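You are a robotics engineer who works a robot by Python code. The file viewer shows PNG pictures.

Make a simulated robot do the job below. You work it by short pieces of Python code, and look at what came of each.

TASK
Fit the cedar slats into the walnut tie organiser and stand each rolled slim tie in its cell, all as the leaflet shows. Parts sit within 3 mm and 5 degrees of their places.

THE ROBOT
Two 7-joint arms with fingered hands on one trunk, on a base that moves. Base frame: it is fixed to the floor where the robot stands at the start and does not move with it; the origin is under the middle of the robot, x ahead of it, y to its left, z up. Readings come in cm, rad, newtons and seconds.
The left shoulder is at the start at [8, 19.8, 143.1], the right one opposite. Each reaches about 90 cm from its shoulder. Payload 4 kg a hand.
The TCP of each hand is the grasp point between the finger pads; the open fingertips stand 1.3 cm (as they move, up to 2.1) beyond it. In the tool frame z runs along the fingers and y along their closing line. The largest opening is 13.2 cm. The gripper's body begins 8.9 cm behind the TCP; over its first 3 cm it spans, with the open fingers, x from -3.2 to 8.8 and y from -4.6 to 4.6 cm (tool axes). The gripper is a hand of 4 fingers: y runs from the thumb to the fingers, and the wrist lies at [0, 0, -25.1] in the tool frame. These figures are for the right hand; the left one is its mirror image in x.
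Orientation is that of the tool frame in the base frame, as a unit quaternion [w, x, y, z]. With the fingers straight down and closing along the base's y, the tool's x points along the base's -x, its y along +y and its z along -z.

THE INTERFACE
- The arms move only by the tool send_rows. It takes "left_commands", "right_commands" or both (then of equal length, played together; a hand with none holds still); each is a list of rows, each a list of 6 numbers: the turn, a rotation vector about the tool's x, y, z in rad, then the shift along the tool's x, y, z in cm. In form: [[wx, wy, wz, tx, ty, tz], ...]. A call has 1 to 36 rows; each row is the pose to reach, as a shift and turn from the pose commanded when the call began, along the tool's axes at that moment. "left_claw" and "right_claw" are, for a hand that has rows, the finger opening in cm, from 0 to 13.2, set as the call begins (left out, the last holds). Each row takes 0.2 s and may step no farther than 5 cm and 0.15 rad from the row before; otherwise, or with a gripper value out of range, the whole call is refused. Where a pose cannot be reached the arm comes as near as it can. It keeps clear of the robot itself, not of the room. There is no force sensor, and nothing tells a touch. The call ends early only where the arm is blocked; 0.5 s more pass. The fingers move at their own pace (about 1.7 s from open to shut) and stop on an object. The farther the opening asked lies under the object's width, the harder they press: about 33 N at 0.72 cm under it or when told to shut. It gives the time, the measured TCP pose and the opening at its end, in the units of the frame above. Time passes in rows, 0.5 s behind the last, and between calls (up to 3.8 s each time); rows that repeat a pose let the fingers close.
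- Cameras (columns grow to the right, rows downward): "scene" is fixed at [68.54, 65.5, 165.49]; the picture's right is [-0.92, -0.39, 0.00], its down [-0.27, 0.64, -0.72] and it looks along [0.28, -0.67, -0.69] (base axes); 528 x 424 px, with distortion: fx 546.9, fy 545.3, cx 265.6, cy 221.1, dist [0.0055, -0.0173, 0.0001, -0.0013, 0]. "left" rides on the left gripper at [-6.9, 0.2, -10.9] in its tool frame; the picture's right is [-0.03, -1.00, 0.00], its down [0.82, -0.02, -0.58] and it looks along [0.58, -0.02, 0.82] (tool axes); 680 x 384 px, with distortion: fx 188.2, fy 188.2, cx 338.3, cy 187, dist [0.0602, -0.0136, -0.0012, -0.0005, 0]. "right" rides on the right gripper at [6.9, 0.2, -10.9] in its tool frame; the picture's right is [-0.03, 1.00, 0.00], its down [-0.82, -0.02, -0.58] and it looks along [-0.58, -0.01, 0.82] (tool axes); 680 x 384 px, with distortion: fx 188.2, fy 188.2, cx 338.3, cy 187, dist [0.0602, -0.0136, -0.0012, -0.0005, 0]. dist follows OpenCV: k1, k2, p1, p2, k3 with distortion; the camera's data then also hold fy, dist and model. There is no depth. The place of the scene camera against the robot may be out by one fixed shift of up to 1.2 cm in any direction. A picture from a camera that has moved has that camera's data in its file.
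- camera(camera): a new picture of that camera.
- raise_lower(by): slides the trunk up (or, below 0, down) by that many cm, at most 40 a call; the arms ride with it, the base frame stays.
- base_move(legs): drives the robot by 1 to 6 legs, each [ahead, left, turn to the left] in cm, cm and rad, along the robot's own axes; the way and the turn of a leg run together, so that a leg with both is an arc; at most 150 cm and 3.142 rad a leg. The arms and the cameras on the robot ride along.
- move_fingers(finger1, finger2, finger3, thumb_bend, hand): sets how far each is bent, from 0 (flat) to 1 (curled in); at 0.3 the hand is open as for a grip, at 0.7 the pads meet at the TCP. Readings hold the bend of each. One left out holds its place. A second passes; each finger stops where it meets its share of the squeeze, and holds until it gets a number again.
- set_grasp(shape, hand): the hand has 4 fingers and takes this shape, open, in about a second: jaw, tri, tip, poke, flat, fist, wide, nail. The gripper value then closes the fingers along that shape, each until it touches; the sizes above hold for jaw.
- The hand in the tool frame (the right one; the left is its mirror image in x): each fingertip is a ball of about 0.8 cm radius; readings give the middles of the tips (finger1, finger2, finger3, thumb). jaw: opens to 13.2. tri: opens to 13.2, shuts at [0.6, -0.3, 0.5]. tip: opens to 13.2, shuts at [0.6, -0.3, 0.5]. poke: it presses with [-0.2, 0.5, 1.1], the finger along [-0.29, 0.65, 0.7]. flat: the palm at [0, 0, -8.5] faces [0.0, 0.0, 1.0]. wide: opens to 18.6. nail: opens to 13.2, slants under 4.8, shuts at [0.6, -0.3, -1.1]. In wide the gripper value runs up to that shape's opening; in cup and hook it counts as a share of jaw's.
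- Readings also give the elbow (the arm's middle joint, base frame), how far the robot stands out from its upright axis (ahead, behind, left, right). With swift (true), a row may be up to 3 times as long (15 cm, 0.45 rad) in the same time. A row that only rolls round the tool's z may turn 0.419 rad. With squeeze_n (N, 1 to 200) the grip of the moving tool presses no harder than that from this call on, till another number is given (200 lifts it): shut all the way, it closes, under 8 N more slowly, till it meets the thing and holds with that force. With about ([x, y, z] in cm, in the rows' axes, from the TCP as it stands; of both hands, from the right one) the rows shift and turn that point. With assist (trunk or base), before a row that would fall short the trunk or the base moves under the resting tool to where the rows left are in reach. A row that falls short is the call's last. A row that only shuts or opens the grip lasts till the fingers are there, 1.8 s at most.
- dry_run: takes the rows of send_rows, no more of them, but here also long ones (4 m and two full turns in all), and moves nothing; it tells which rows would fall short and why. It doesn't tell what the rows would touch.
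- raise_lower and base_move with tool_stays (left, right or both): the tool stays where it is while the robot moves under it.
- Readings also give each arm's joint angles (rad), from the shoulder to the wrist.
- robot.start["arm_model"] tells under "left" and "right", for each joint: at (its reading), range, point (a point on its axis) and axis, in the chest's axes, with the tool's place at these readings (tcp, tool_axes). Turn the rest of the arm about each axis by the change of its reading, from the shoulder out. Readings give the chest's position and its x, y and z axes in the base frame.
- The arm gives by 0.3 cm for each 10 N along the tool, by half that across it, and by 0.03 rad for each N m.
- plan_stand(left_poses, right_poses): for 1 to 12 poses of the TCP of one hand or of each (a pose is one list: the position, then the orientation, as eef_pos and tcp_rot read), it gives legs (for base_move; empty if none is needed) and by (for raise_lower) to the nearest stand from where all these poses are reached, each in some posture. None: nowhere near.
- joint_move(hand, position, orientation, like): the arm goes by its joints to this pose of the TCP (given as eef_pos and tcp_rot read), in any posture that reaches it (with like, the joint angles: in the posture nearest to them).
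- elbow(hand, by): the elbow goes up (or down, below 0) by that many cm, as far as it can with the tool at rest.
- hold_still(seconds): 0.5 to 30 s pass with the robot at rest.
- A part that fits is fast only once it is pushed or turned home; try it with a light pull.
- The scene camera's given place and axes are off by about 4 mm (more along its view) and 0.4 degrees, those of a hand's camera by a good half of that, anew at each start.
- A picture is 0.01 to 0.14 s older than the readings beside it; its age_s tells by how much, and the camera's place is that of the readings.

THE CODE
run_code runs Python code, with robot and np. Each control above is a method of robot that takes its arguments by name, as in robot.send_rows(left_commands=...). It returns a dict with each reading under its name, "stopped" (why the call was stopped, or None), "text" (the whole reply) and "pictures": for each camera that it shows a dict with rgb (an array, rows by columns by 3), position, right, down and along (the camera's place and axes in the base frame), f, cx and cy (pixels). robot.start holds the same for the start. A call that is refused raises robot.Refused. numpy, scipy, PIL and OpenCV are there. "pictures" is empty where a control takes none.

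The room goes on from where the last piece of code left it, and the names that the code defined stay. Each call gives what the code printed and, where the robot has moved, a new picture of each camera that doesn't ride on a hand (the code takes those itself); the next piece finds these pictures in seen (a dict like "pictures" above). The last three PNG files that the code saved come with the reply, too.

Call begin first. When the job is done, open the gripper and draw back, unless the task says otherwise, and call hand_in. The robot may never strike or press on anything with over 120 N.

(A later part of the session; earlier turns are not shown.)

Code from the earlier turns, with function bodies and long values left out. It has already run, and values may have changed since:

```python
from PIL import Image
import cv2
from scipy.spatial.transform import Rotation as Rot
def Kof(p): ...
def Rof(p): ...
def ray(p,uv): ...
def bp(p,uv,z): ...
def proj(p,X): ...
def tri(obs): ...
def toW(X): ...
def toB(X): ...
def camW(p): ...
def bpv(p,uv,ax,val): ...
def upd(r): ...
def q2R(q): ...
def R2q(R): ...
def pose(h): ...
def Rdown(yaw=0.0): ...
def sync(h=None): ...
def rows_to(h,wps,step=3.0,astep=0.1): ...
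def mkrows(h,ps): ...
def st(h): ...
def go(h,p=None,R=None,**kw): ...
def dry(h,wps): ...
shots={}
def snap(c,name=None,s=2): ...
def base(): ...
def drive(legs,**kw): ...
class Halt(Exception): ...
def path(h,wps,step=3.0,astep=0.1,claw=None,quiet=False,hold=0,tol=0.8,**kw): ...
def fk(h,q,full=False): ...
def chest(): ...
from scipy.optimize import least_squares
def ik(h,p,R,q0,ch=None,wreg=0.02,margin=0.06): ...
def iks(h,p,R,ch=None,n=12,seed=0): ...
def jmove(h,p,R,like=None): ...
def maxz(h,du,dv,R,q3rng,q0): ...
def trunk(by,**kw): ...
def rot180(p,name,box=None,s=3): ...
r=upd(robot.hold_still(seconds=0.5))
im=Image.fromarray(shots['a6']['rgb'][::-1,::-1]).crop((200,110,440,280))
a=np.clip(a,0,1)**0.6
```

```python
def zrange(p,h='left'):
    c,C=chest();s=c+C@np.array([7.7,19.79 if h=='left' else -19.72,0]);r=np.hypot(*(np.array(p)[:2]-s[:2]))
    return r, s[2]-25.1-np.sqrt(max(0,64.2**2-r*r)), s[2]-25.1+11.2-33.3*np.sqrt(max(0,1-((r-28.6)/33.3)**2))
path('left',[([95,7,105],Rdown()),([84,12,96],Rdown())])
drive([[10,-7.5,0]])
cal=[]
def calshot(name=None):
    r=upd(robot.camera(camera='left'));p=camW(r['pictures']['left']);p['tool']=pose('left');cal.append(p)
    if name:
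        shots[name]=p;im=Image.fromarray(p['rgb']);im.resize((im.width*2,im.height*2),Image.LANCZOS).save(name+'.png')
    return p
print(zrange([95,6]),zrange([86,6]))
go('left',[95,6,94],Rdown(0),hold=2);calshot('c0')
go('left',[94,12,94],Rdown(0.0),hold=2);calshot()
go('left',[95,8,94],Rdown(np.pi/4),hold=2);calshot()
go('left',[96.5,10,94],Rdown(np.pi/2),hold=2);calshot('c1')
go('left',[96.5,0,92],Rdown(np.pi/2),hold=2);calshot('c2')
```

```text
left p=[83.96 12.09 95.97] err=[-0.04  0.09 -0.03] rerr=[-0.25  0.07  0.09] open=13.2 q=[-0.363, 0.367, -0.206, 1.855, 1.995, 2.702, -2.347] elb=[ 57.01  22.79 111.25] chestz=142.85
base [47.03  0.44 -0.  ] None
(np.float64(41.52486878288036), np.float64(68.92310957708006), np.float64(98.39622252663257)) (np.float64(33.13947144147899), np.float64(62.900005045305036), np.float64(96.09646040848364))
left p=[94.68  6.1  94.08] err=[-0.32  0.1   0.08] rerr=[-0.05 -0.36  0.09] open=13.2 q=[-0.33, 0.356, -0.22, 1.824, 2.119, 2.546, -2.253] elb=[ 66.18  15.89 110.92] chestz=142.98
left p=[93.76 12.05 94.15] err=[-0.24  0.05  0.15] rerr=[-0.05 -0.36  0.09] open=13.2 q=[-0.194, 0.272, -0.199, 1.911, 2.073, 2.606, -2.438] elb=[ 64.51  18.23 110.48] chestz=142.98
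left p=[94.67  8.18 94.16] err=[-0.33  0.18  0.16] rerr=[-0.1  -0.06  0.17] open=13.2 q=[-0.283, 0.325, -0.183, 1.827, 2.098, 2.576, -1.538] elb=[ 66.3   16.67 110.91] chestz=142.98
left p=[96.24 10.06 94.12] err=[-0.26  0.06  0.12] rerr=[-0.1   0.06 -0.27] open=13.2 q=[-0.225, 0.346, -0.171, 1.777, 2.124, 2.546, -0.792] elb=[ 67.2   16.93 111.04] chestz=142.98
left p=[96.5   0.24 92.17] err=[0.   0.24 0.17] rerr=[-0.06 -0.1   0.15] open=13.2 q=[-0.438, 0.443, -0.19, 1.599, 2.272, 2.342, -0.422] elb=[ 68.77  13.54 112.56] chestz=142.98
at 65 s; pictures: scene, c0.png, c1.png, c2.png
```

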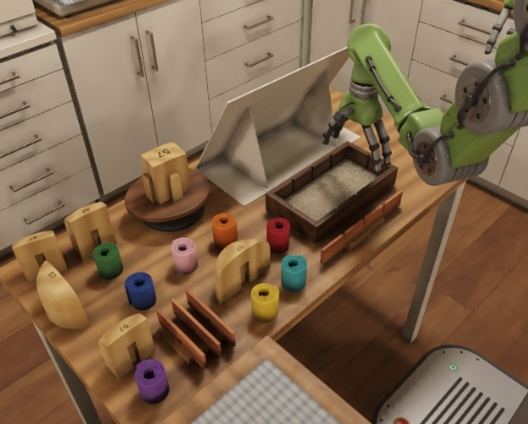

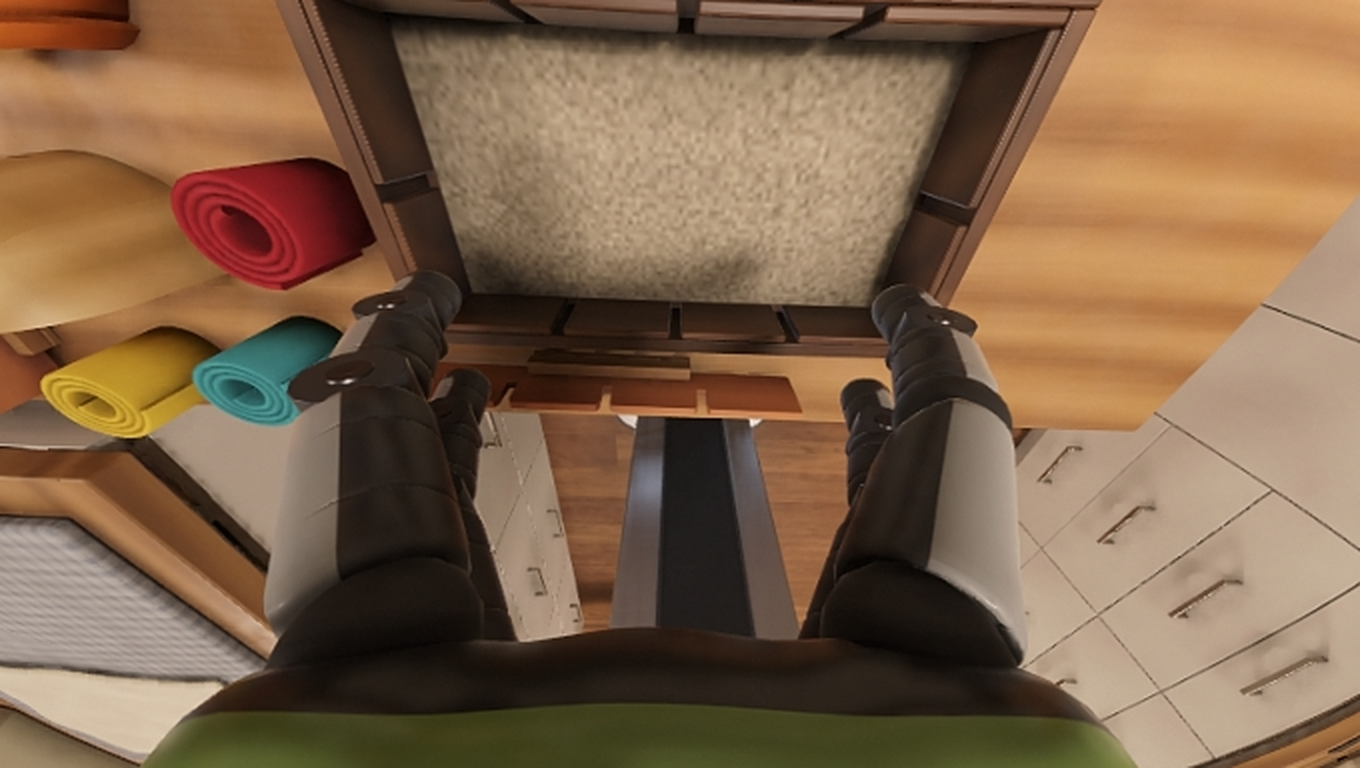

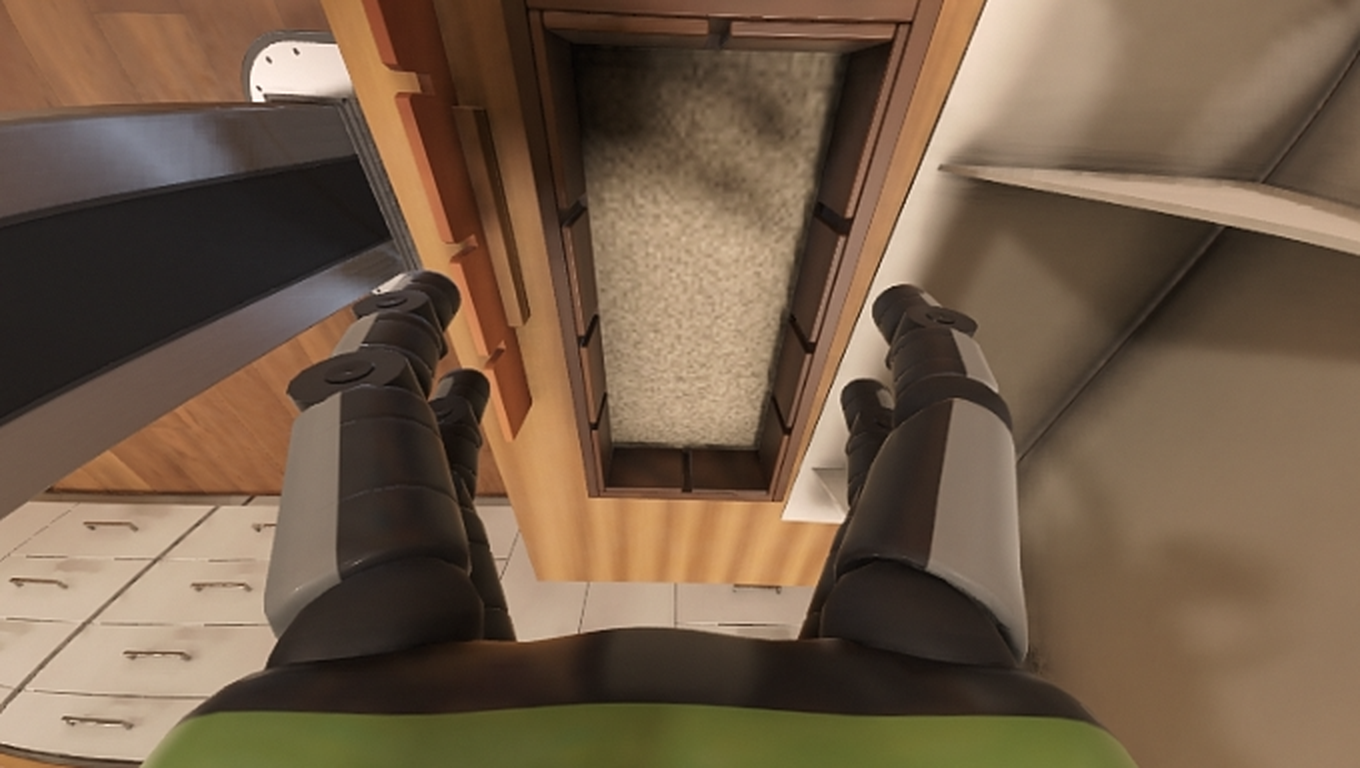

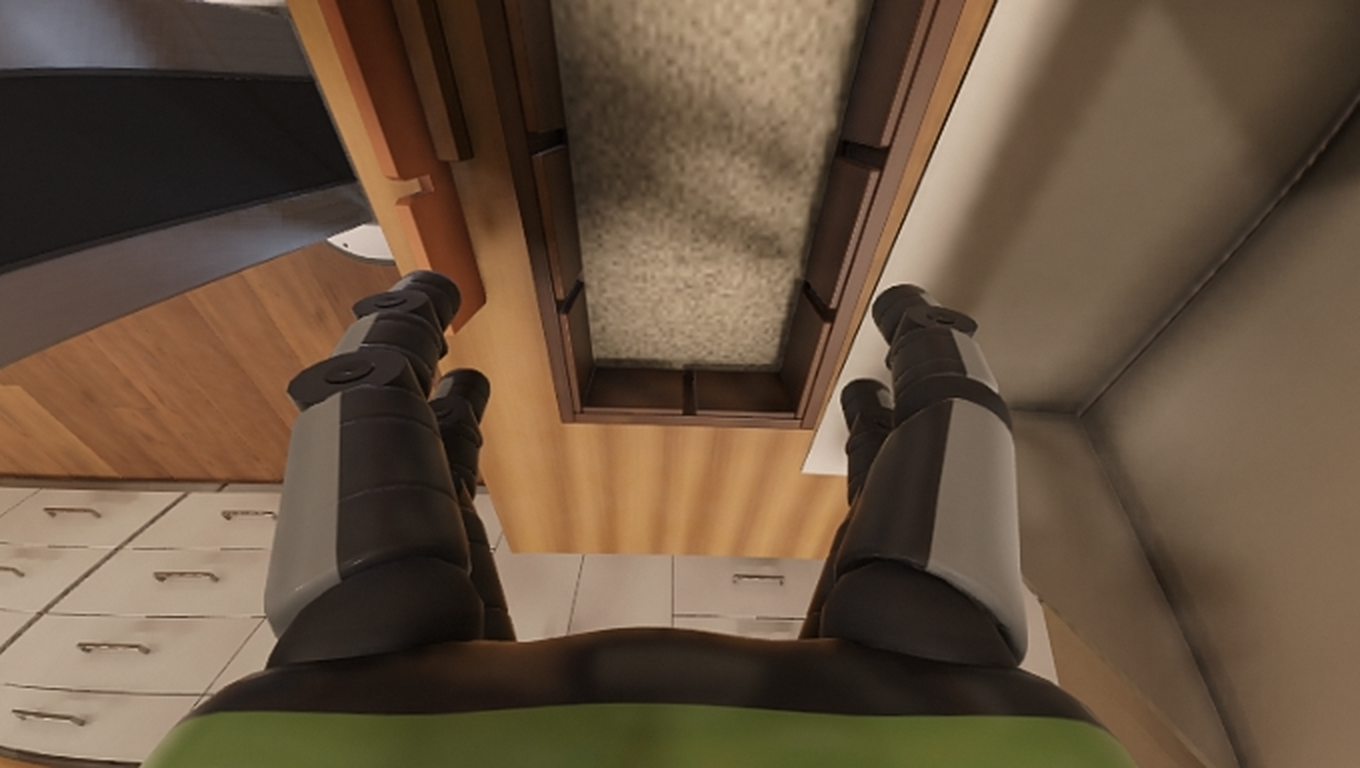

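```python
def Rt(yaw,tx=0,ty=0): return Rdown(yaw)@Rot.from_rotvec([tx,ty,0]).as_matrix()
go('left',[96,5,94],Rdown(3*np.pi/4),hold=2);calshot()
go('left',[97,6,94],Rdown(np.pi),hold=2);calshot('c3')
go('left',[99,0,91],Rdown(np.pi),hold=2);calshot()
go('left',[99,13,91],Rdown(np.pi),hold=2);calshot()
go('left',[95,6,93],Rt(np.pi,0.3,0),hold=2);calshot()
go('left',[95,6,93],Rt(np.pi,-0.3,0),hold=2);calshot()
go('left',[96,5,94],Rdown(5*np.pi/4),hold=2);calshot()
go('left',[96.5,3,94],Rdown(3*np.pi/2),hold=2);calshot('c4')
go('left',[96.5,13,92],Rdown(3*np.pi/2),hold=2);calshot()
go('left',[90,8,93],Rdown(3*np.pi/2),hold=2);calshot('c5')
```

```text
left p=[95.81  5.12 94.09] err=[-0.19  0.12  0.09] rerr=[-0.04 -0.22  0.  ] open=13.2 q=[-0.342, 0.353, -0.136, 1.726, 2.142, 2.519, 0.134] elb=[ 67.34  15.64 111.76] chestz=142.98
left p=[96.77  6.14 94.1 ] err=[-0.23  0.14  0.1 ] rerr=[ 0.16 -0.2   0.2 ] open=13.2 q=[-0.314, 0.37, -0.133, 1.7, 2.152, 2.506, 0.906] elb=[ 68.44  15.88 111.82] chestz=142.98
left p=[98.56  0.3  91.18] err=[-0.44  0.3   0.18] rerr=[ 0.16 -0.2   0.09] open=13.2 q=[-0.421, 0.497, -0.183, 1.477, 2.342, 2.236, 1.199] elb=[ 70.32  13.07 113.38] chestz=142.98
left p=[98.9  13.11 91.26] err=[-0.1   0.11  0.26] rerr=[ 0.04 -0.22  0.09] open=13.2 q=[-0.148, 0.367, -0.134, 1.609, 2.29, 2.32, 0.873] elb=[ 68.73  18.01 111.63] chestz=142.98
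left p=[94.71  6.08 93.19] err=[-0.29  0.08  0.19] rerr=[-0.   -0.33  0.02] open=13.2 q=[-0.489, 0.37, -0.091, 1.578, 1.777, 2.615, 0.894] elb=[ 67.89  13.3  112.22] chestz=142.98
left p=[94.95  6.25 93.18] err=[-0.05  0.25  0.18] rerr=[-0.37 -0.21  0.08] open=13.2 q=[-0.148, 0.234, -0.098, 1.775, 2.587, 2.339, 0.955] elb=[ 65.11  18.49 110.59] chestz=142.95
left p=[95.85  5.16 94.1 ] err=[-0.15  0.16  0.1 ] rerr=[-0.13 -0.22  0.17] open=13.2 q=[-0.342, 0.321, -0.066, 1.688, 2.147, 2.515, 1.712] elb=[ 67.7   15.19 111.72] chestz=143.03
left p=[96.22  3.07 94.23] err=[-0.28  0.07  0.23] rerr=[-0.13 -0.19  0.15] open=13.2 q=[-0.384, 0.367, -0.089, 1.649, 2.166, 2.487, 2.559] elb=[ 68.36  14.68 112.04] chestz=143.03
left p=[96.43 13.11 91.96] err=[-0.07  0.11 -0.04] rerr=[-0.13 -0.19  0.15] open=13.2 q=[-0.157, 0.272, -0.08, 1.703, 2.217, 2.423, 2.379] elb=[ 66.4   17.55 110.9 ] chestz=143.03
left p=[89.9   8.18 93.12] err=[-0.1   0.18  0.12] rerr=[-0.13 -0.19  0.15] open=13.2 q=[-0.321, 0.106, -0.028, 1.892, 2.093, 2.58, 2.421] elb=[ 61.59  17.91 109.76] chestz=143.03
at 82 s; pictures: scene, c3.png, c4.png, c5.png
```

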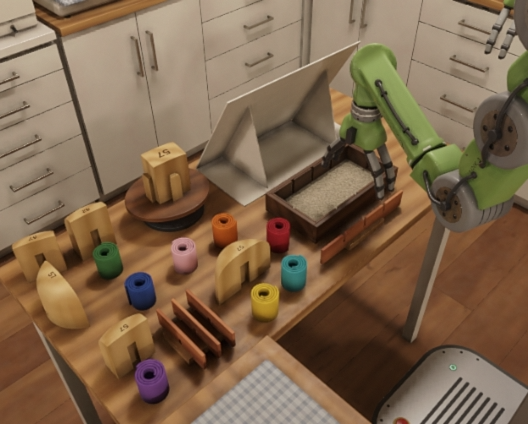

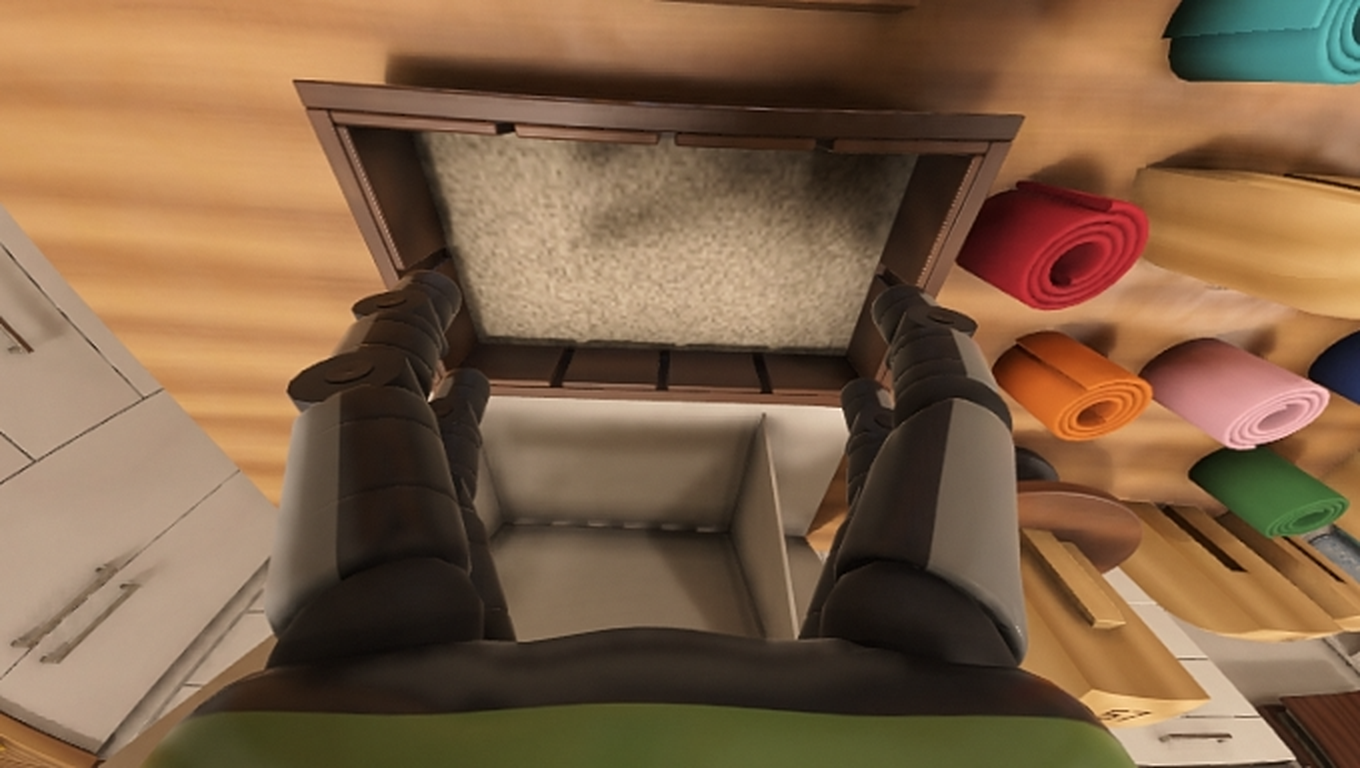

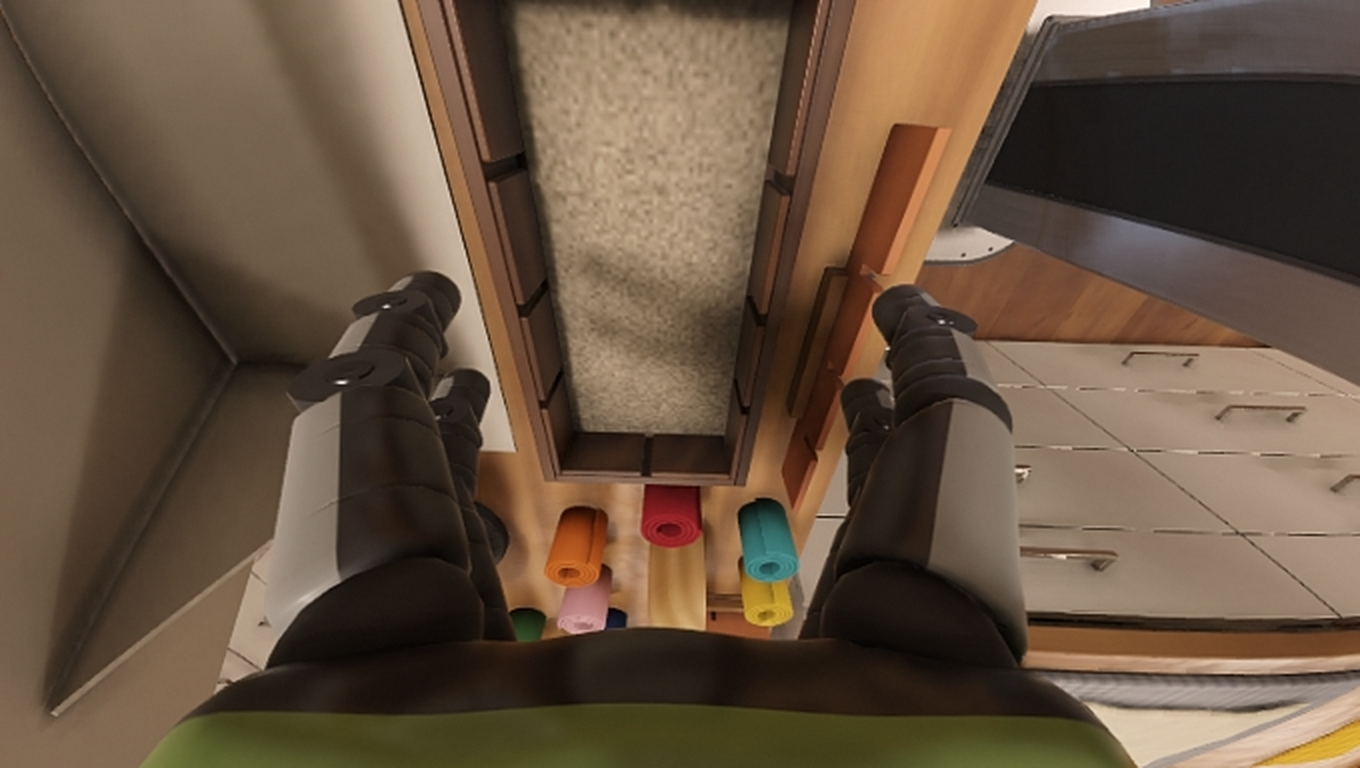

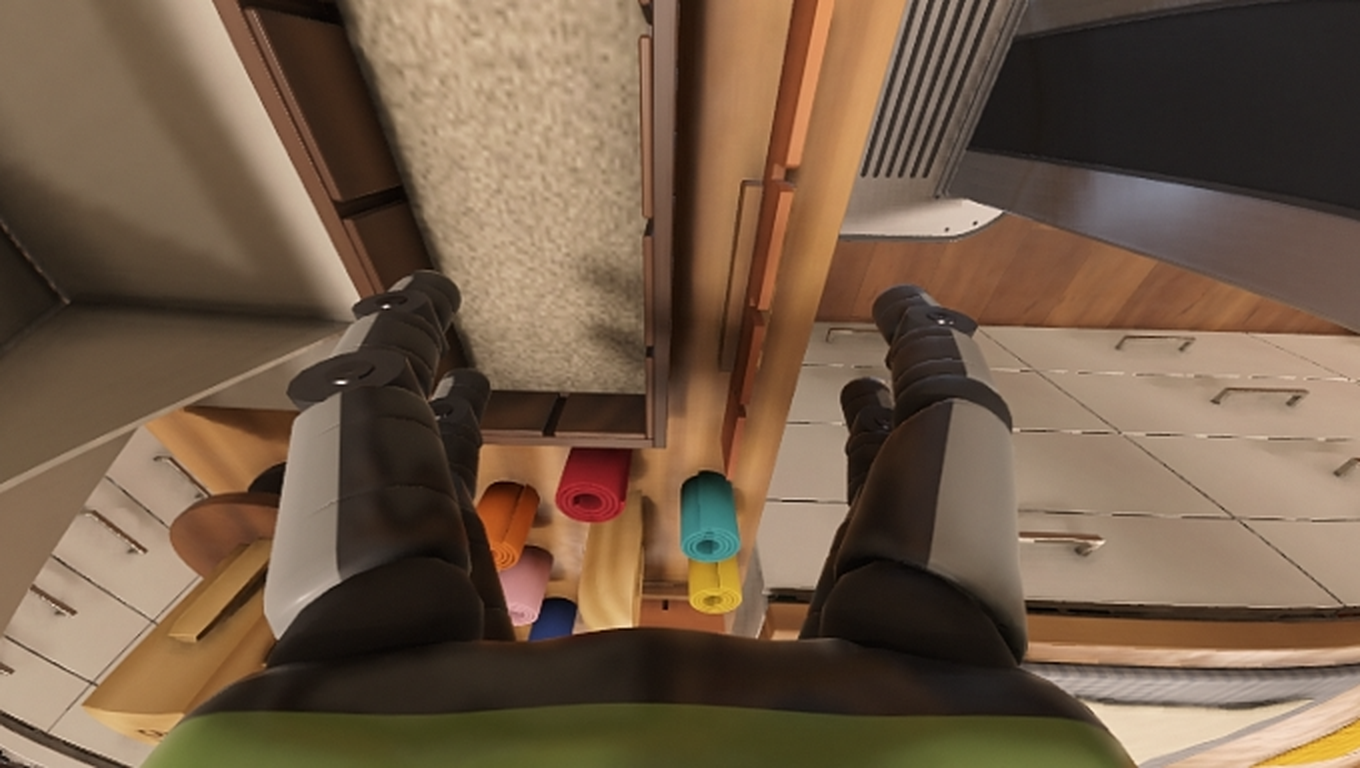

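```python
Ms=[]
for p in cal:
    tp,tR=p['tool'];Ms.append((tR.T@(p['position']-tp),tR.T@Rof(p).T))
print(np.array([m[0] for m in Ms]).mean(0),np.array([m[0] for m in Ms]).std(0))
MR0=Rot.from_matrix([m[1] for m in Ms]).mean().as_matrix();Mt0=np.array([m[0] for m in Ms]).mean(0)
print(np.degrees([Rot.from_matrix(MR0.T@m[1]).as_rotvec() for m in Ms]).std(0))
def ortho(p,u0,u1,v0,v1,z,res=0.05):
    # image: up = +u, left = +v  (as robot sees)
    us=np.arange(u1,u0-1e-9,-res);vs=np.arange(v1,v0-1e-9,-res)
    U,V=np.meshgrid(us,vs,indexing='ij');X=np.stack([U,V,np.full_like(U,z)],-1)
    return sample(p,X)
def projf(p,X):
    Xc=(X-p['position'])@Rof(p).T;zc=np.maximum(Xc[...,2],1e-3)
    x=Xc[...,0]/zc;y=Xc[...,1]/zc;r2=x*x+y*y;k1,k2,p1,p2,k3=p['dist']
    f=1+k1*r2+k2*r2*r2
    xd=x*f+2*p1*x*y+p2*(r2+2*x*x);yd=y*f+p1*(r2+2*y*y)+2*p2*x*y
    mx=xd*p['f']+p['cx'];my=yd*p.get('fy',p['f'])+p['cy']
    bad=(r2>4.5)|(Xc[...,2]<.1)
    return np.where(bad,-10,mx),np.where(bad,-10,my)
def sample(p,X,img=None):
    mx,my=projf(p,X)
    return cv2.remap(p['rgb'] if img is None else img,mx.astype('float32'),my.astype('float32'),cv2.INTER_CUBIC)
# finger mask for the open jaw
fm=np.ones((384,680),np.uint8)
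cv2.fillPoly(fm,[np.array([[200,128],[238,135],[250,190],[262,312],[395,312],[415,185],[432,138],[470,138],[495,160],[518,215],[518,335],[600,384],[50,384],[128,330],[138,185],[172,145]])],0)
def hp(a):
    g=np.log(a.astype('float32').mean(2)+5);return cv2.GaussianBlur(g,(0,0),1.0)-cv2.GaussianBlur(g,(0,0),6)
ZF=80.8
def felt(p,z): 
    a=ortho(p,90.5,103,-6.5,19.5,z);q=dict(p);q['rgb']=fm*255;m=ortho(q,90.5,103,-6.5,19.5,z)>200;return a,m
ims=[felt(p,ZF) for p in cal]
Image.fromarray(np.vstack([np.hstack([ims[i*3+j][0] for j in range(3)]) for i in range(5)])).save('o.png')
```

```text
[ -6.92   0.21 -11.04] [0.09 0.13 0.09]
[0.09 0.1  0.11]
at 82 s; pictures: o.png
```

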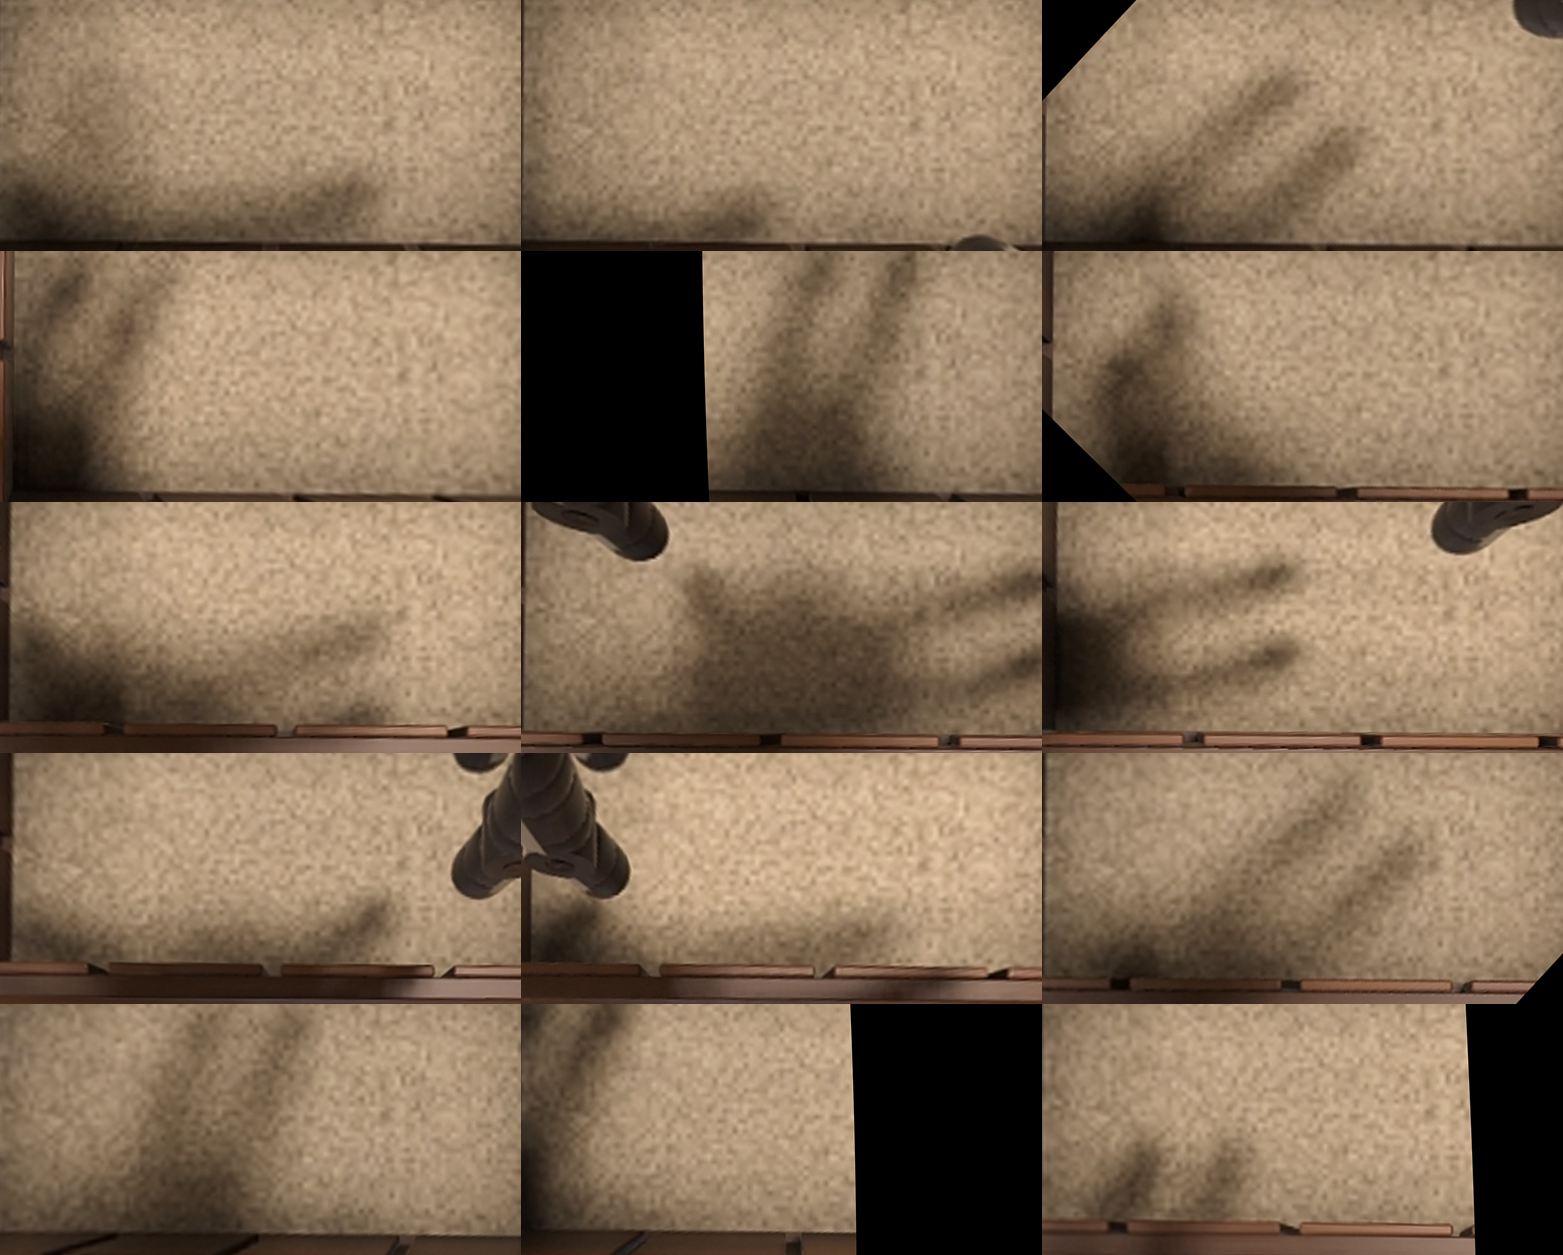

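```python
def subpix(r):
    _,mv,_,(x,y)=cv2.minMaxLoc(r)
    if x in(0,r.shape[1]-1) or y in(0,r.shape[0]-1): return None
    dx=(r[y,x-1]-r[y,x+1])/(2*(r[y,x-1]-2*r[y,x]+r[y,x+1]));dy=(r[y-1,x]-r[y+1,x])/(2*(r[y-1,x]-2*r[y,x]+r[y+1,x]))
    return x+dx,y+dy,mv
def featz(p,z,pad=1.5):
    a=ortho(p,90.5-pad,103+pad,-6.5-pad,19.5+pad,z);q=dict(p);q['rgb']=fm*255;m=ortho(q,90.5-pad,103+pad,-6.5-pad,19.5+pad,z)>200
    return hp(a),m
def matchall(views,z,ref=0,S=22,Wp=22):
    H=[featz(p,z) for p in views];obs=[];pts=[]
    for u in np.arange(93.2,102,2.1):
        for v in np.arange(-4.6,18,2.2):
            i=int(round((104.5-u)/.05));j=int(round((21-v)/.05));k=len(pts);pts.append([104.5-i*.05,21-j*.05])
            T=H[ref][0][i-Wp:i+Wp+1,j-Wp:j+Wp+1]
            for n,(h,m) in enumerate(H):
                if not m[i-Wp-5:i+Wp+6,j-Wp-5:j+Wp+6].all(): continue
                r=cv2.matchTemplate(h[i-Wp-S:i+Wp+S+1,j-Wp-S:j+Wp+S+1],T,cv2.TM_CCOEFF_NORMED);s=subpix(r)
                if s and s[2]>0.5:
                    X=[104.5-(i+s[1]-S)*.05,21-(j+s[0]-S)*.05,z];obs.append((n,k,*proj(views[n],X)))
    return np.array(obs),np.array(pts)
obs,pts=matchall(cal,ZF);print(len(obs),np.bincount(obs[:,0].astype(int)))
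def withmount(p,x,src):
    if src=='cam': pos=p['position'];R=Rof(p).T
    else: tp,tR=p['tool'];pos=tp+tR@Mt0;R=tR@MR0
    q=dict(p);q['position']=pos+R@x[:3];R2=R@Rot.from_rotvec(x[3:6]).as_matrix();q['right'],q['down'],q['along']=R2.T;return q
def solve(src,pv=False):
    nv=len(cal)
    def f(x):
        P=[];res=[]
        for n,p in enumerate(cal):
            q=withmount(p,x[:6]+(x[7+6*n:13+6*n] if pv else 0),src);o=obs[obs[:,0]==n]
            P.append(bp(q,o[:,2:4],x[6])[:,:2])
        P=np.vstack(P);K=np.concatenate([obs[obs[:,0]==n][:,1] for n in range(nv)]).astype(int)
        M=np.stack([np.bincount(K,P[:,i])/np.maximum(np.bincount(K),1) for i in range(2)],1)
        r=((P-M[K])/0.03).ravel()
        if pv: r=np.r_[r,(x[7:].reshape(-1,6)/[.05,.05,.05,.0015,.0015,.0015]).ravel()]
        return np.r_[r,x[:3]/.3,x[3:6]/.005]
    x0=np.r_[np.zeros(6),ZF,np.zeros(6*nv if pv else 0)]
    s=least_squares(f,x0,loss='soft_l1',x_scale=np.r_[[.1]*3,[.003]*3,.1,([.1]*3+[.003]*3)*(nv if pv else 0)])
    print(src,'t',s.x[:3],'r deg',np.degrees(s.x[3:6]),'z',s.x[6],'med err cm',np.median(np.abs(s.fun[:2*len(obs)]))*.03)
    return s.x
xc=solve('cam');xt=solve('tool')
```

```text
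711 [55 52 47 55 35 52 53 47 47 47 43 53 55 30 40]
cam t [ 0.43 -0.5   0.24] r deg [-0.35 -0.26  0.01] z 81.03344992175883 med err cm 0.04122146819820394
tool t [ 0.38 -0.34  0.14] r deg [-0.15  0.02 -0.26] z 81.19560995080845 med err cm 0.039995918802670616
at 82 s; pictures: none, as the robot has not moved
```

```python
xc=solve('cam',True);print(np.c_[xc[7:].reshape(-1,6)[:,:3],np.degrees(xc[7:].reshape(-1,6)[:,3:])])
xt=solve('tool',True);print(np.c_[xt[7:].reshape(-1,6)[:,:3],np.degrees(xt[7:].reshape(-1,6)[:,3:])])
for i in range(3):
    r=robot.camera(camera='left');print(r['left_eef_pos'] if 'left_eef_pos' in r else r.keys(),r['pictures']['left']['position'],r['pictures']['left']['along'])
print(r['text'])
for i in range(3):
    r=robot.hold_still(seconds=0.5);print(r['left_eef_pos'],r['left_tcp_rot'])
    r=robot.camera(camera='left');print(r['pictures']['left']['position'],list(r['pictures']['left']['along']))
```

```text
cam t [ 0.37 -0.28  0.11] r deg [-0.09 -0.09 -0.04] z 81.21339657781304 med err cm 0.002459592581542047
[[-0.01 -0.01 -0.02  0.02 -0.03 -0.  ]
 [-0.06 -0.09  0.03  0.02 -0.06 -0.05]
 [ 0.01  0.03  0.05 -0.05 -0.    0.01]
 [-0.01  0.02 -0.07 -0.    0.    0.  ]
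 [-0.14 -0.05  0.05  0.03 -0.03 -0.07]
 [-0.    0.06  0.08 -0.07  0.02  0.  ]
 [ 0.01 -0.01  0.04  0.01 -0.    0.09]
 [ 0.03 -0.01  0.07 -0.02 -0.02 -0.03]
 [ 0.02  0.01 -0.01  0.   -0.01  0.09]
 [ 0.06 -0.02 -0.02 -0.03  0.07  0.05]
 [ 0.01  0.1  -0.07 -0.05 -0.01 -0.  ]
 [-0.1   0.06 -0.1  -0.01 -0.08 -0.04]
 [ 0.   -0.05  0.04  0.05  0.03  0.04]
 [ 0.08 -0.06 -0.02  0.05  0.09 -0.  ]
 [ 0.    0.02 -0.12  0.03  0.04 -0.07]]
tool t [ 0.38 -0.31  0.11] r deg [-0.11 -0.02 -0.16] z 81.18085315860438 med err cm 0.0025570254482971677
[[ 0.   -0.06 -0.01  0.06  0.01 -0.03]
 [ 0.   -0.    0.07 -0.02 -0.02 -0.02]
 [ 0.09  0.01 -0.    0.03  0.03  0.03]
 [ 0.01 -0.08  0.04  0.08  0.06 -0.02]
 [-0.05 -0.01 -0.02  0.01 -0.01 -0.04]
 [ 0.02 -0.05 -0.03  0.06  0.03  0.06]
 [-0.02  0.04 -0.06 -0.04 -0.05 -0.06]
 [-0.02  0.03  0.03 -0.05 -0.06 -0.07]
 [-0.02 -0.03  0.07  0.03 -0.03 -0.01]
 [-0.    0.05  0.04 -0.06  0.01 -0.09]
 [-0.02 -0.04 -0.02  0.05  0.02  0.02]
 [ 0.    0.02 -0.04 -0.01  0.01  0.03]
 [-0.01 -0.    0.09 -0.05  0.01  0.03]
 [ 0.05  0.03 -0.08 -0.03  0.01  0.12]
 [ 0.02  0.05 -0.02 -0.05 -0.02  0.08]]
dict_keys(['stopped', 'text', 'taken', 'pictures']) [ 83.68 -33.45 104.11] [ 0.21  0.54 -0.82]
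dict_keys(['stopped', 'text', 'taken', 'pictures']) [ 83.68 -33.45 104.11] [ 0.21  0.54 -0.82]
dict_keys(['stopped', 'text', 'taken', 'pictures']) [ 83.68 -33.45 104.11] [ 0.21  0.54 -0.82]
taken
[86.13, -26.95, 93.14] [0.002, 0.831, 0.556, 0.0]
[ 83.67 -33.44 104.13] [np.float64(0.2109), np.float64(0.5379), np.float64(-0.8162)]
[86.14, -26.95, 93.13] [0.002, 0.831, 0.556, 0.0]
[ 83.68 -33.44 104.13] [np.float64(0.2109), np.float64(0.5378), np.float64(-0.8162)]
[86.15, -26.95, 93.13] [0.002, 0.831, 0.556, 0.0]
[ 83.69 -33.44 104.12] [np.float64(0.2108), np.float64(0.5379), np.float64(-0.8162)]
at 84 s; pictures: scene
```

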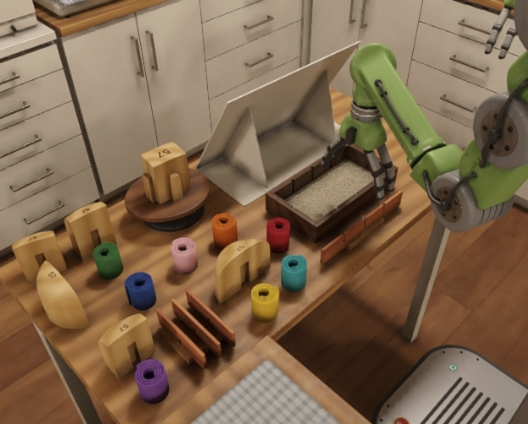

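```python
def avgcam(p):
    tp,tR=p['tool'];pos=(tp+tR@Mt0+p['position'])/2;R=Rot.from_matrix([tR@MR0,Rof(p).T]).mean().as_matrix()
    q=dict(p);q['position']=pos;q['right'],q['down'],q['along']=R.T;return q
cal_raw=cal;cal=[avgcam(p) for p in cal_raw]
xa=solve('cam',True);print(np.c_[xa[7:].reshape(-1,6)[:,:3],np.degrees(xa[7:].reshape(-1,6)[:,3:])].std(0))
MX=xa[:6].copy();ZF=xa[6]
ref=[withmount(p,xa[:6]+xa[7+6*n:13+6*n],'cam') for n,p in enumerate(cal)]
Mt=Mt0+MR0@MX[:3];MR=MR0@Rot.from_rotvec(MX[3:]).as_matrix();print(Mt,MR)
# felt map
Hs=[featz(p,ZF) for p in ref]
acc=np.zeros_like(Hs[0][0]);w=np.zeros_like(acc)
stack=np.array([np.where(cv2.erode(m.astype('uint8'),np.ones((15,15)))>0,h,np.nan) for h,m in Hs])
import warnings;warnings.simplefilter('ignore')
FM=np.nan_to_num(np.nanmedian(stack,0)).astype('float32')
Image.fromarray(np.clip(128+FM*600,0,255).astype('uint8')).save('fm.png')
# rim height by photo-consistency
def rimcost(z):
    A=[];
    for p in ref:
        a=ortho(p,87,106.5,-10,23,z,0.05);q=dict(p);q['rgb']=fm*255;m=ortho(q,87,106.5,-10,23,z,0.05)>200
        A.append(np.where(m[...,None],a.astype('float32'),np.nan))
    return np.array(A)
for z in[85.3]:
    A=rimcost(z);Image.fromarray(np.clip(np.nan_to_num(np.nanmedian(A,0))*1.5,0,255).astype('uint8')).resize((1322,782),Image.LANCZOS).save('rim.png')
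```

```text
cam t [ 0.38 -0.3   0.12] r deg [-0.1  -0.06 -0.09] z 81.19381731324484 med err cm 0.0024222787088579167
[0.04 0.02 0.04 0.02 0.03 0.03]
[ -7.11  -0.16 -10.77] [[-0.03  0.81  0.58]
 [-1.   -0.02 -0.01]
 [ 0.   -0.58  0.82]]
at 84 s; pictures: fm.png, rim.png
```

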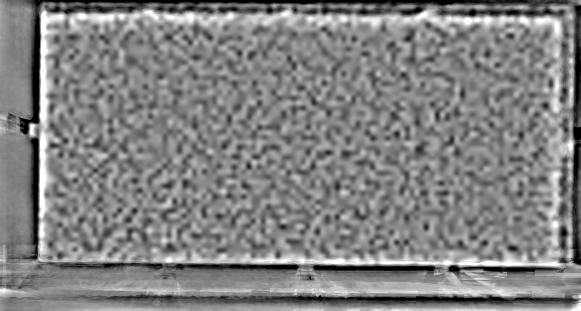

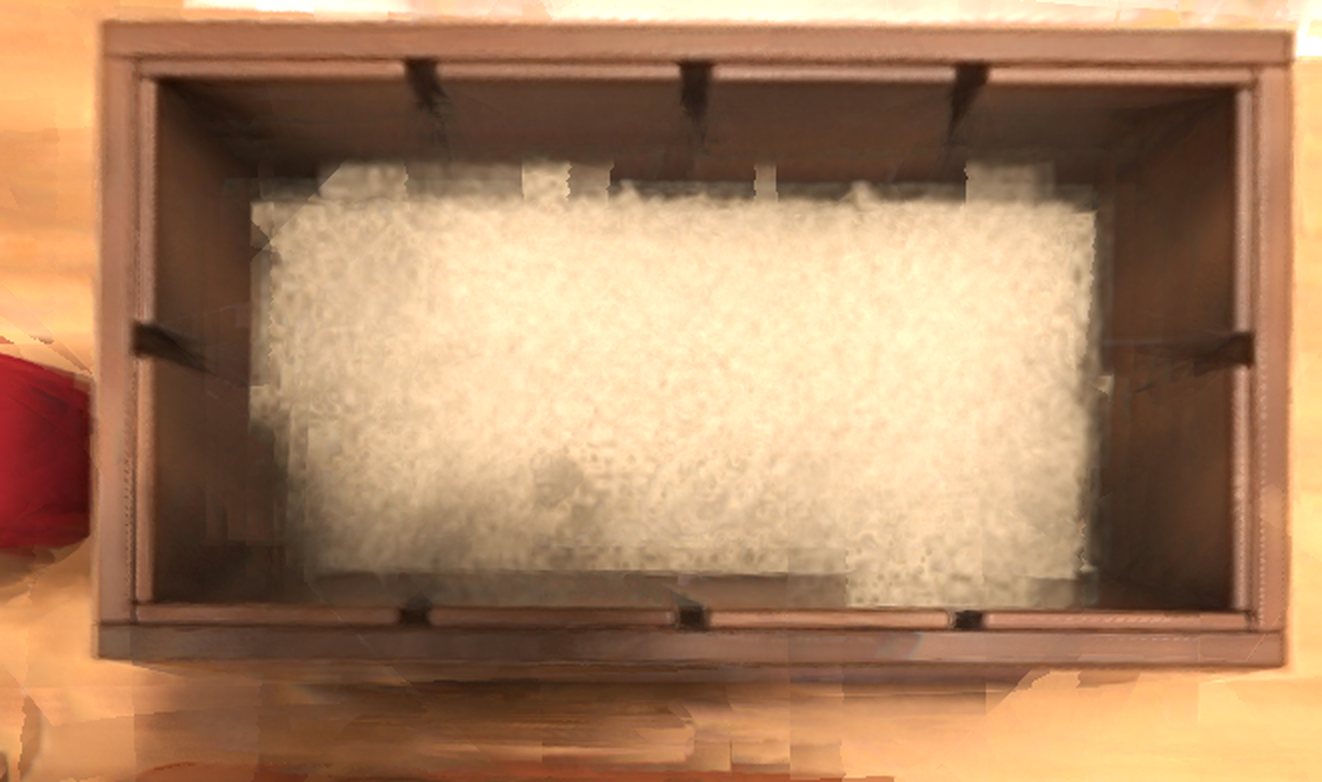

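```python
def orthom(p,box,z,res,mask=None):
    a=ortho(p,*box,z,res);q=dict(p);q['rgb']=(fm if mask is None else mask)*255;m=ortho(q,*box,z,res)>200;return a,m
def consist(box,z,views,res=0.05):
    G=[]
    for p in views:
        a,m=orthom(p,box,z,res);g=np.log(a.astype('float32').mean(2)+10);g=cv2.GaussianBlur(g,(0,0),1)-cv2.GaussianBlur(g,(0,0),4)
        G.append(np.where(m,g,np.nan))
    G=np.array(G);return np.nanmean(np.nanmean(G,0)**2)/np.nanmean(G**2)
for z in np.arange(84.9,85.9,0.1):
    print(round(z,2),[round(float(consist(b,z,ref)),3) for b in[(104.4,106.3,-9,20),(89.7,91.2,-9,20),(90,106,19.4,20.7),(90,106,-9.3,-8)]])
def crop(p,X,r=20,s=8):
    x,y=proj(p,X);M=np.array([[s,0,-(x-r)*s],[0,s,-(y-r)*s]])
    a=cv2.warpAffine(p['rgb'],M,(2*r*s,2*r*s),flags=cv2.INTER_CUBIC);return (255*(a/255.)**0.65).astype('uint8')
Image.fromarray(np.vstack([np.hstack([crop(ref[i],X) for i,X in row]) for row in [[(3,[98,19.4,85.3]),(1,[98,19.4,85.3]),(8,[98,19.4,85.3]),(13,[98,19.4,85.3])],[(7,[91,-1.2,85.3]),(7,[91,5.7,85.3]),(8,[91,12.6,85.3]),(4,[104.6,5.7,85.3])]]])).save('o.png')
```

```text
84.9 [0.237, 0.171, 0.134, 0.164]
85.0 [0.337, 0.194, 0.131, 0.199]
85.1 [0.445, 0.23, 0.133, 0.212]
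85.2 [0.538, 0.285, 0.192, 0.269]
85.3 [0.6, 0.355, 0.293, 0.459]
85.4 [0.625, 0.427, 0.396, 0.612]
85.5 [0.6, 0.472, 0.443, 0.657]
85.6 [0.527, 0.465, 0.42, 0.612]
85.7 [0.436, 0.403, 0.333, 0.479]
85.8 [0.331, 0.323, 0.232, 0.343]
at 84 s; pictures: o.png
```

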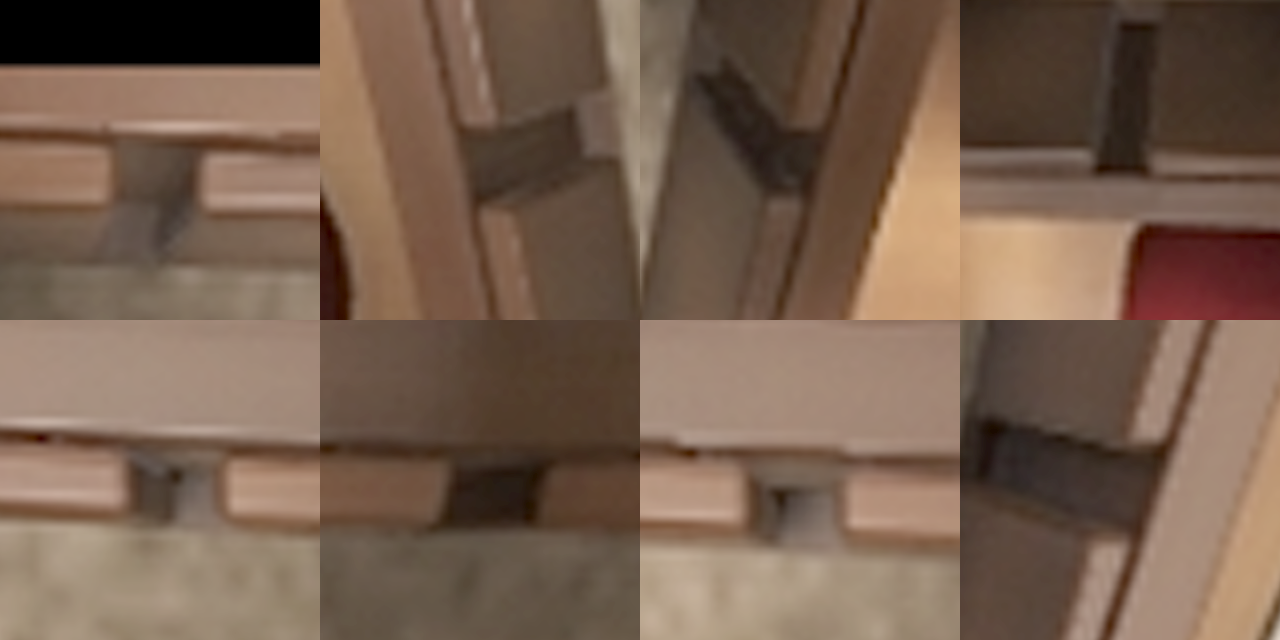

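```python
import matplotlib;matplotlib.use('Agg');import matplotlib.pyplot as plt
ZR=85.48
BC=np.array([97.88,5.65,0]);BY=np.radians(-0.53)
def Rz(a): return Rot.from_euler('z',a).as_matrix()
def B2W(X): return np.array(X,float)@Rz(BY).T+BC
def W2B(X): return (np.array(X,float)-BC)@Rz(BY)
def gridimg(p,O,ea,eb,ar,br,res,mask=None):
    A,B=np.meshgrid(np.arange(ar[0],ar[1]+1e-9,res),np.arange(br[0],br[1]+1e-9,res))
    X=np.array(O)+A[...,None]*np.array(ea)+B[...,None]*np.array(eb)
    a=sample(p,X).astype('float32');m=sample(p,X,(fm if mask is None else mask)*255)>200
    return np.where(m[...,None],a,np.nan)
def show(ax,a,ar,br,g=0.7):
    ax.imshow(np.clip(np.nan_to_num(a)/255,0,1)**g,extent=[ar[0],ar[1],br[0],br[1]],origin='lower',interpolation='bicubic')
ex,ey,ez=Rz(BY).T
fig,axs=plt.subplots(2,4,figsize=(16,8.5))
sl=[(0,13.75),(0,-13.75),(-6.9,-6.9),(-6.9,0),(-6.9,6.9),(6.9,-6.9),(6.9,0),(6.9,6.9)]
for ax,(a,b) in zip(axs.ravel(),sl):
    ar=(a-1.5,a+1.5);br=(b-1.5,b+1.5)
    A=np.array([gridimg(p,B2W([0,0,ZR]),ex,ey,ar,br,0.02) for p in ref])
    show(ax,np.nanmean(A,0),ar,br);ax.set_xticks(np.round(np.arange(ar[0],ar[1],.5),2));ax.grid(alpha=.3)
plt.tight_layout();plt.savefig('o.png',dpi=95);plt.close()
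```

```text
Traceback (most recent call last):
  File "code29", line 2, in <module>
    import matplotlib;matplotlib.use('Agg');import matplotlib.pyplot as plt
    ^^^^^^^^^^^^^^^^^
ModuleNotFoundError: No module named 'matplotlib'
at 84 s; pictures: none, as the robot has not moved
```

```python
ZR=85.48
BC=np.array([97.88,5.65,0]);BY=np.radians(-0.53)
def Rz(a): return Rot.from_euler('z',a).as_matrix()
def B2W(X): return np.array(X,float)@Rz(BY).T+BC
def W2B(X): return (np.array(X,float)-BC)@Rz(BY)
def gridimg(p,O,ea,eb,ar,br,res,mask=None):
    A,B=np.meshgrid(np.arange(ar[0],ar[1]+1e-9,res),np.arange(br[0],br[1]+1e-9,res))
    X=np.array(O)+A[...,None]*np.array(ea)+B[...,None]*np.array(eb)
    a=sample(p,X).astype('float32');m=sample(p,X,(fm if mask is None else mask)*255)>200
    return np.where(m[...,None],a,np.nan)
def plot(a,ar,br,tick=0.5,g=0.7,W=380,lab=''):
    a=(np.clip(np.nan_to_num(a)/255,0,1)**g*255).astype('uint8')[::-1]
    s=W/(ar[1]-ar[0]);H=int(round(s*(br[1]-br[0])))
    ys,xs=np.mgrid[0:H+1,0:W+1].astype('float32')
    a=cv2.remap(np.ascontiguousarray(a),xs*(a.shape[1]-1)/W,ys*(a.shape[0]-1)/H,cv2.INTER_CUBIC);o=a.copy()
    T=[]
    for t in np.arange(np.ceil(ar[0]/tick)*tick,ar[1],tick):
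        x=int(round((t-ar[0])*s));cv2.line(o,(x,0),(x,H),(0,255,255),1);T.append((f'{t:.4g}' if abs(t)>1e-6 else '0',(x+2,H-4)))
    for t in np.arange(np.ceil(br[0]/tick)*tick,br[1],tick):
        y=int(round((br[1]-t)*s));cv2.line(o,(0,y),(W,y),(0,255,255),1);T.append((f'{t:.4g}' if abs(t)>1e-6 else '0',(2,y-2)))
    a=cv2.addWeighted(a,.75,o,.25,0)
    for t,xy in T+[(lab,(W//2,12))]: cv2.putText(a,t,xy,cv2.FONT_HERSHEY_SIMPLEX,.4,(255,255,0),1,cv2.LINE_AA)
    return np.pad(a,((2,2),(2,2),(0,0)))
def tile(ims,n,name='o.png'):
    H=max(i.shape[0] for i in ims);W=max(i.shape[1] for i in ims)
    ims=[np.pad(i,((0,H-i.shape[0]),(0,W-i.shape[1]),(0,0))) for i in ims]
    while len(ims)%n: ims.append(np.zeros_like(ims[0]))
    Image.fromarray(np.vstack([np.hstack(ims[i:i+n]) for i in range(0,len(ims),n)])).save(name)
ex,ey,ez=Rz(BY).T
sl=[(0,13.75),(0,-13.75),(-6.9,-6.9),(-6.9,0),(-6.9,6.9),(6.9,-6.9),(6.9,0),(6.9,6.9)]
ims=[]
for (a,b) in sl:
    ar=(a-1.5,a+1.5);br=(b-1.5,b+1.5)
    A=np.array([gridimg(p,B2W([0,0,ZR]),ex,ey,ar,br,0.02) for p in ref])
    ims.append(plot(np.nanmean(A,0),ar,br))
tile(ims,4)
```

```text
at 84 s; pictures: o.png
```

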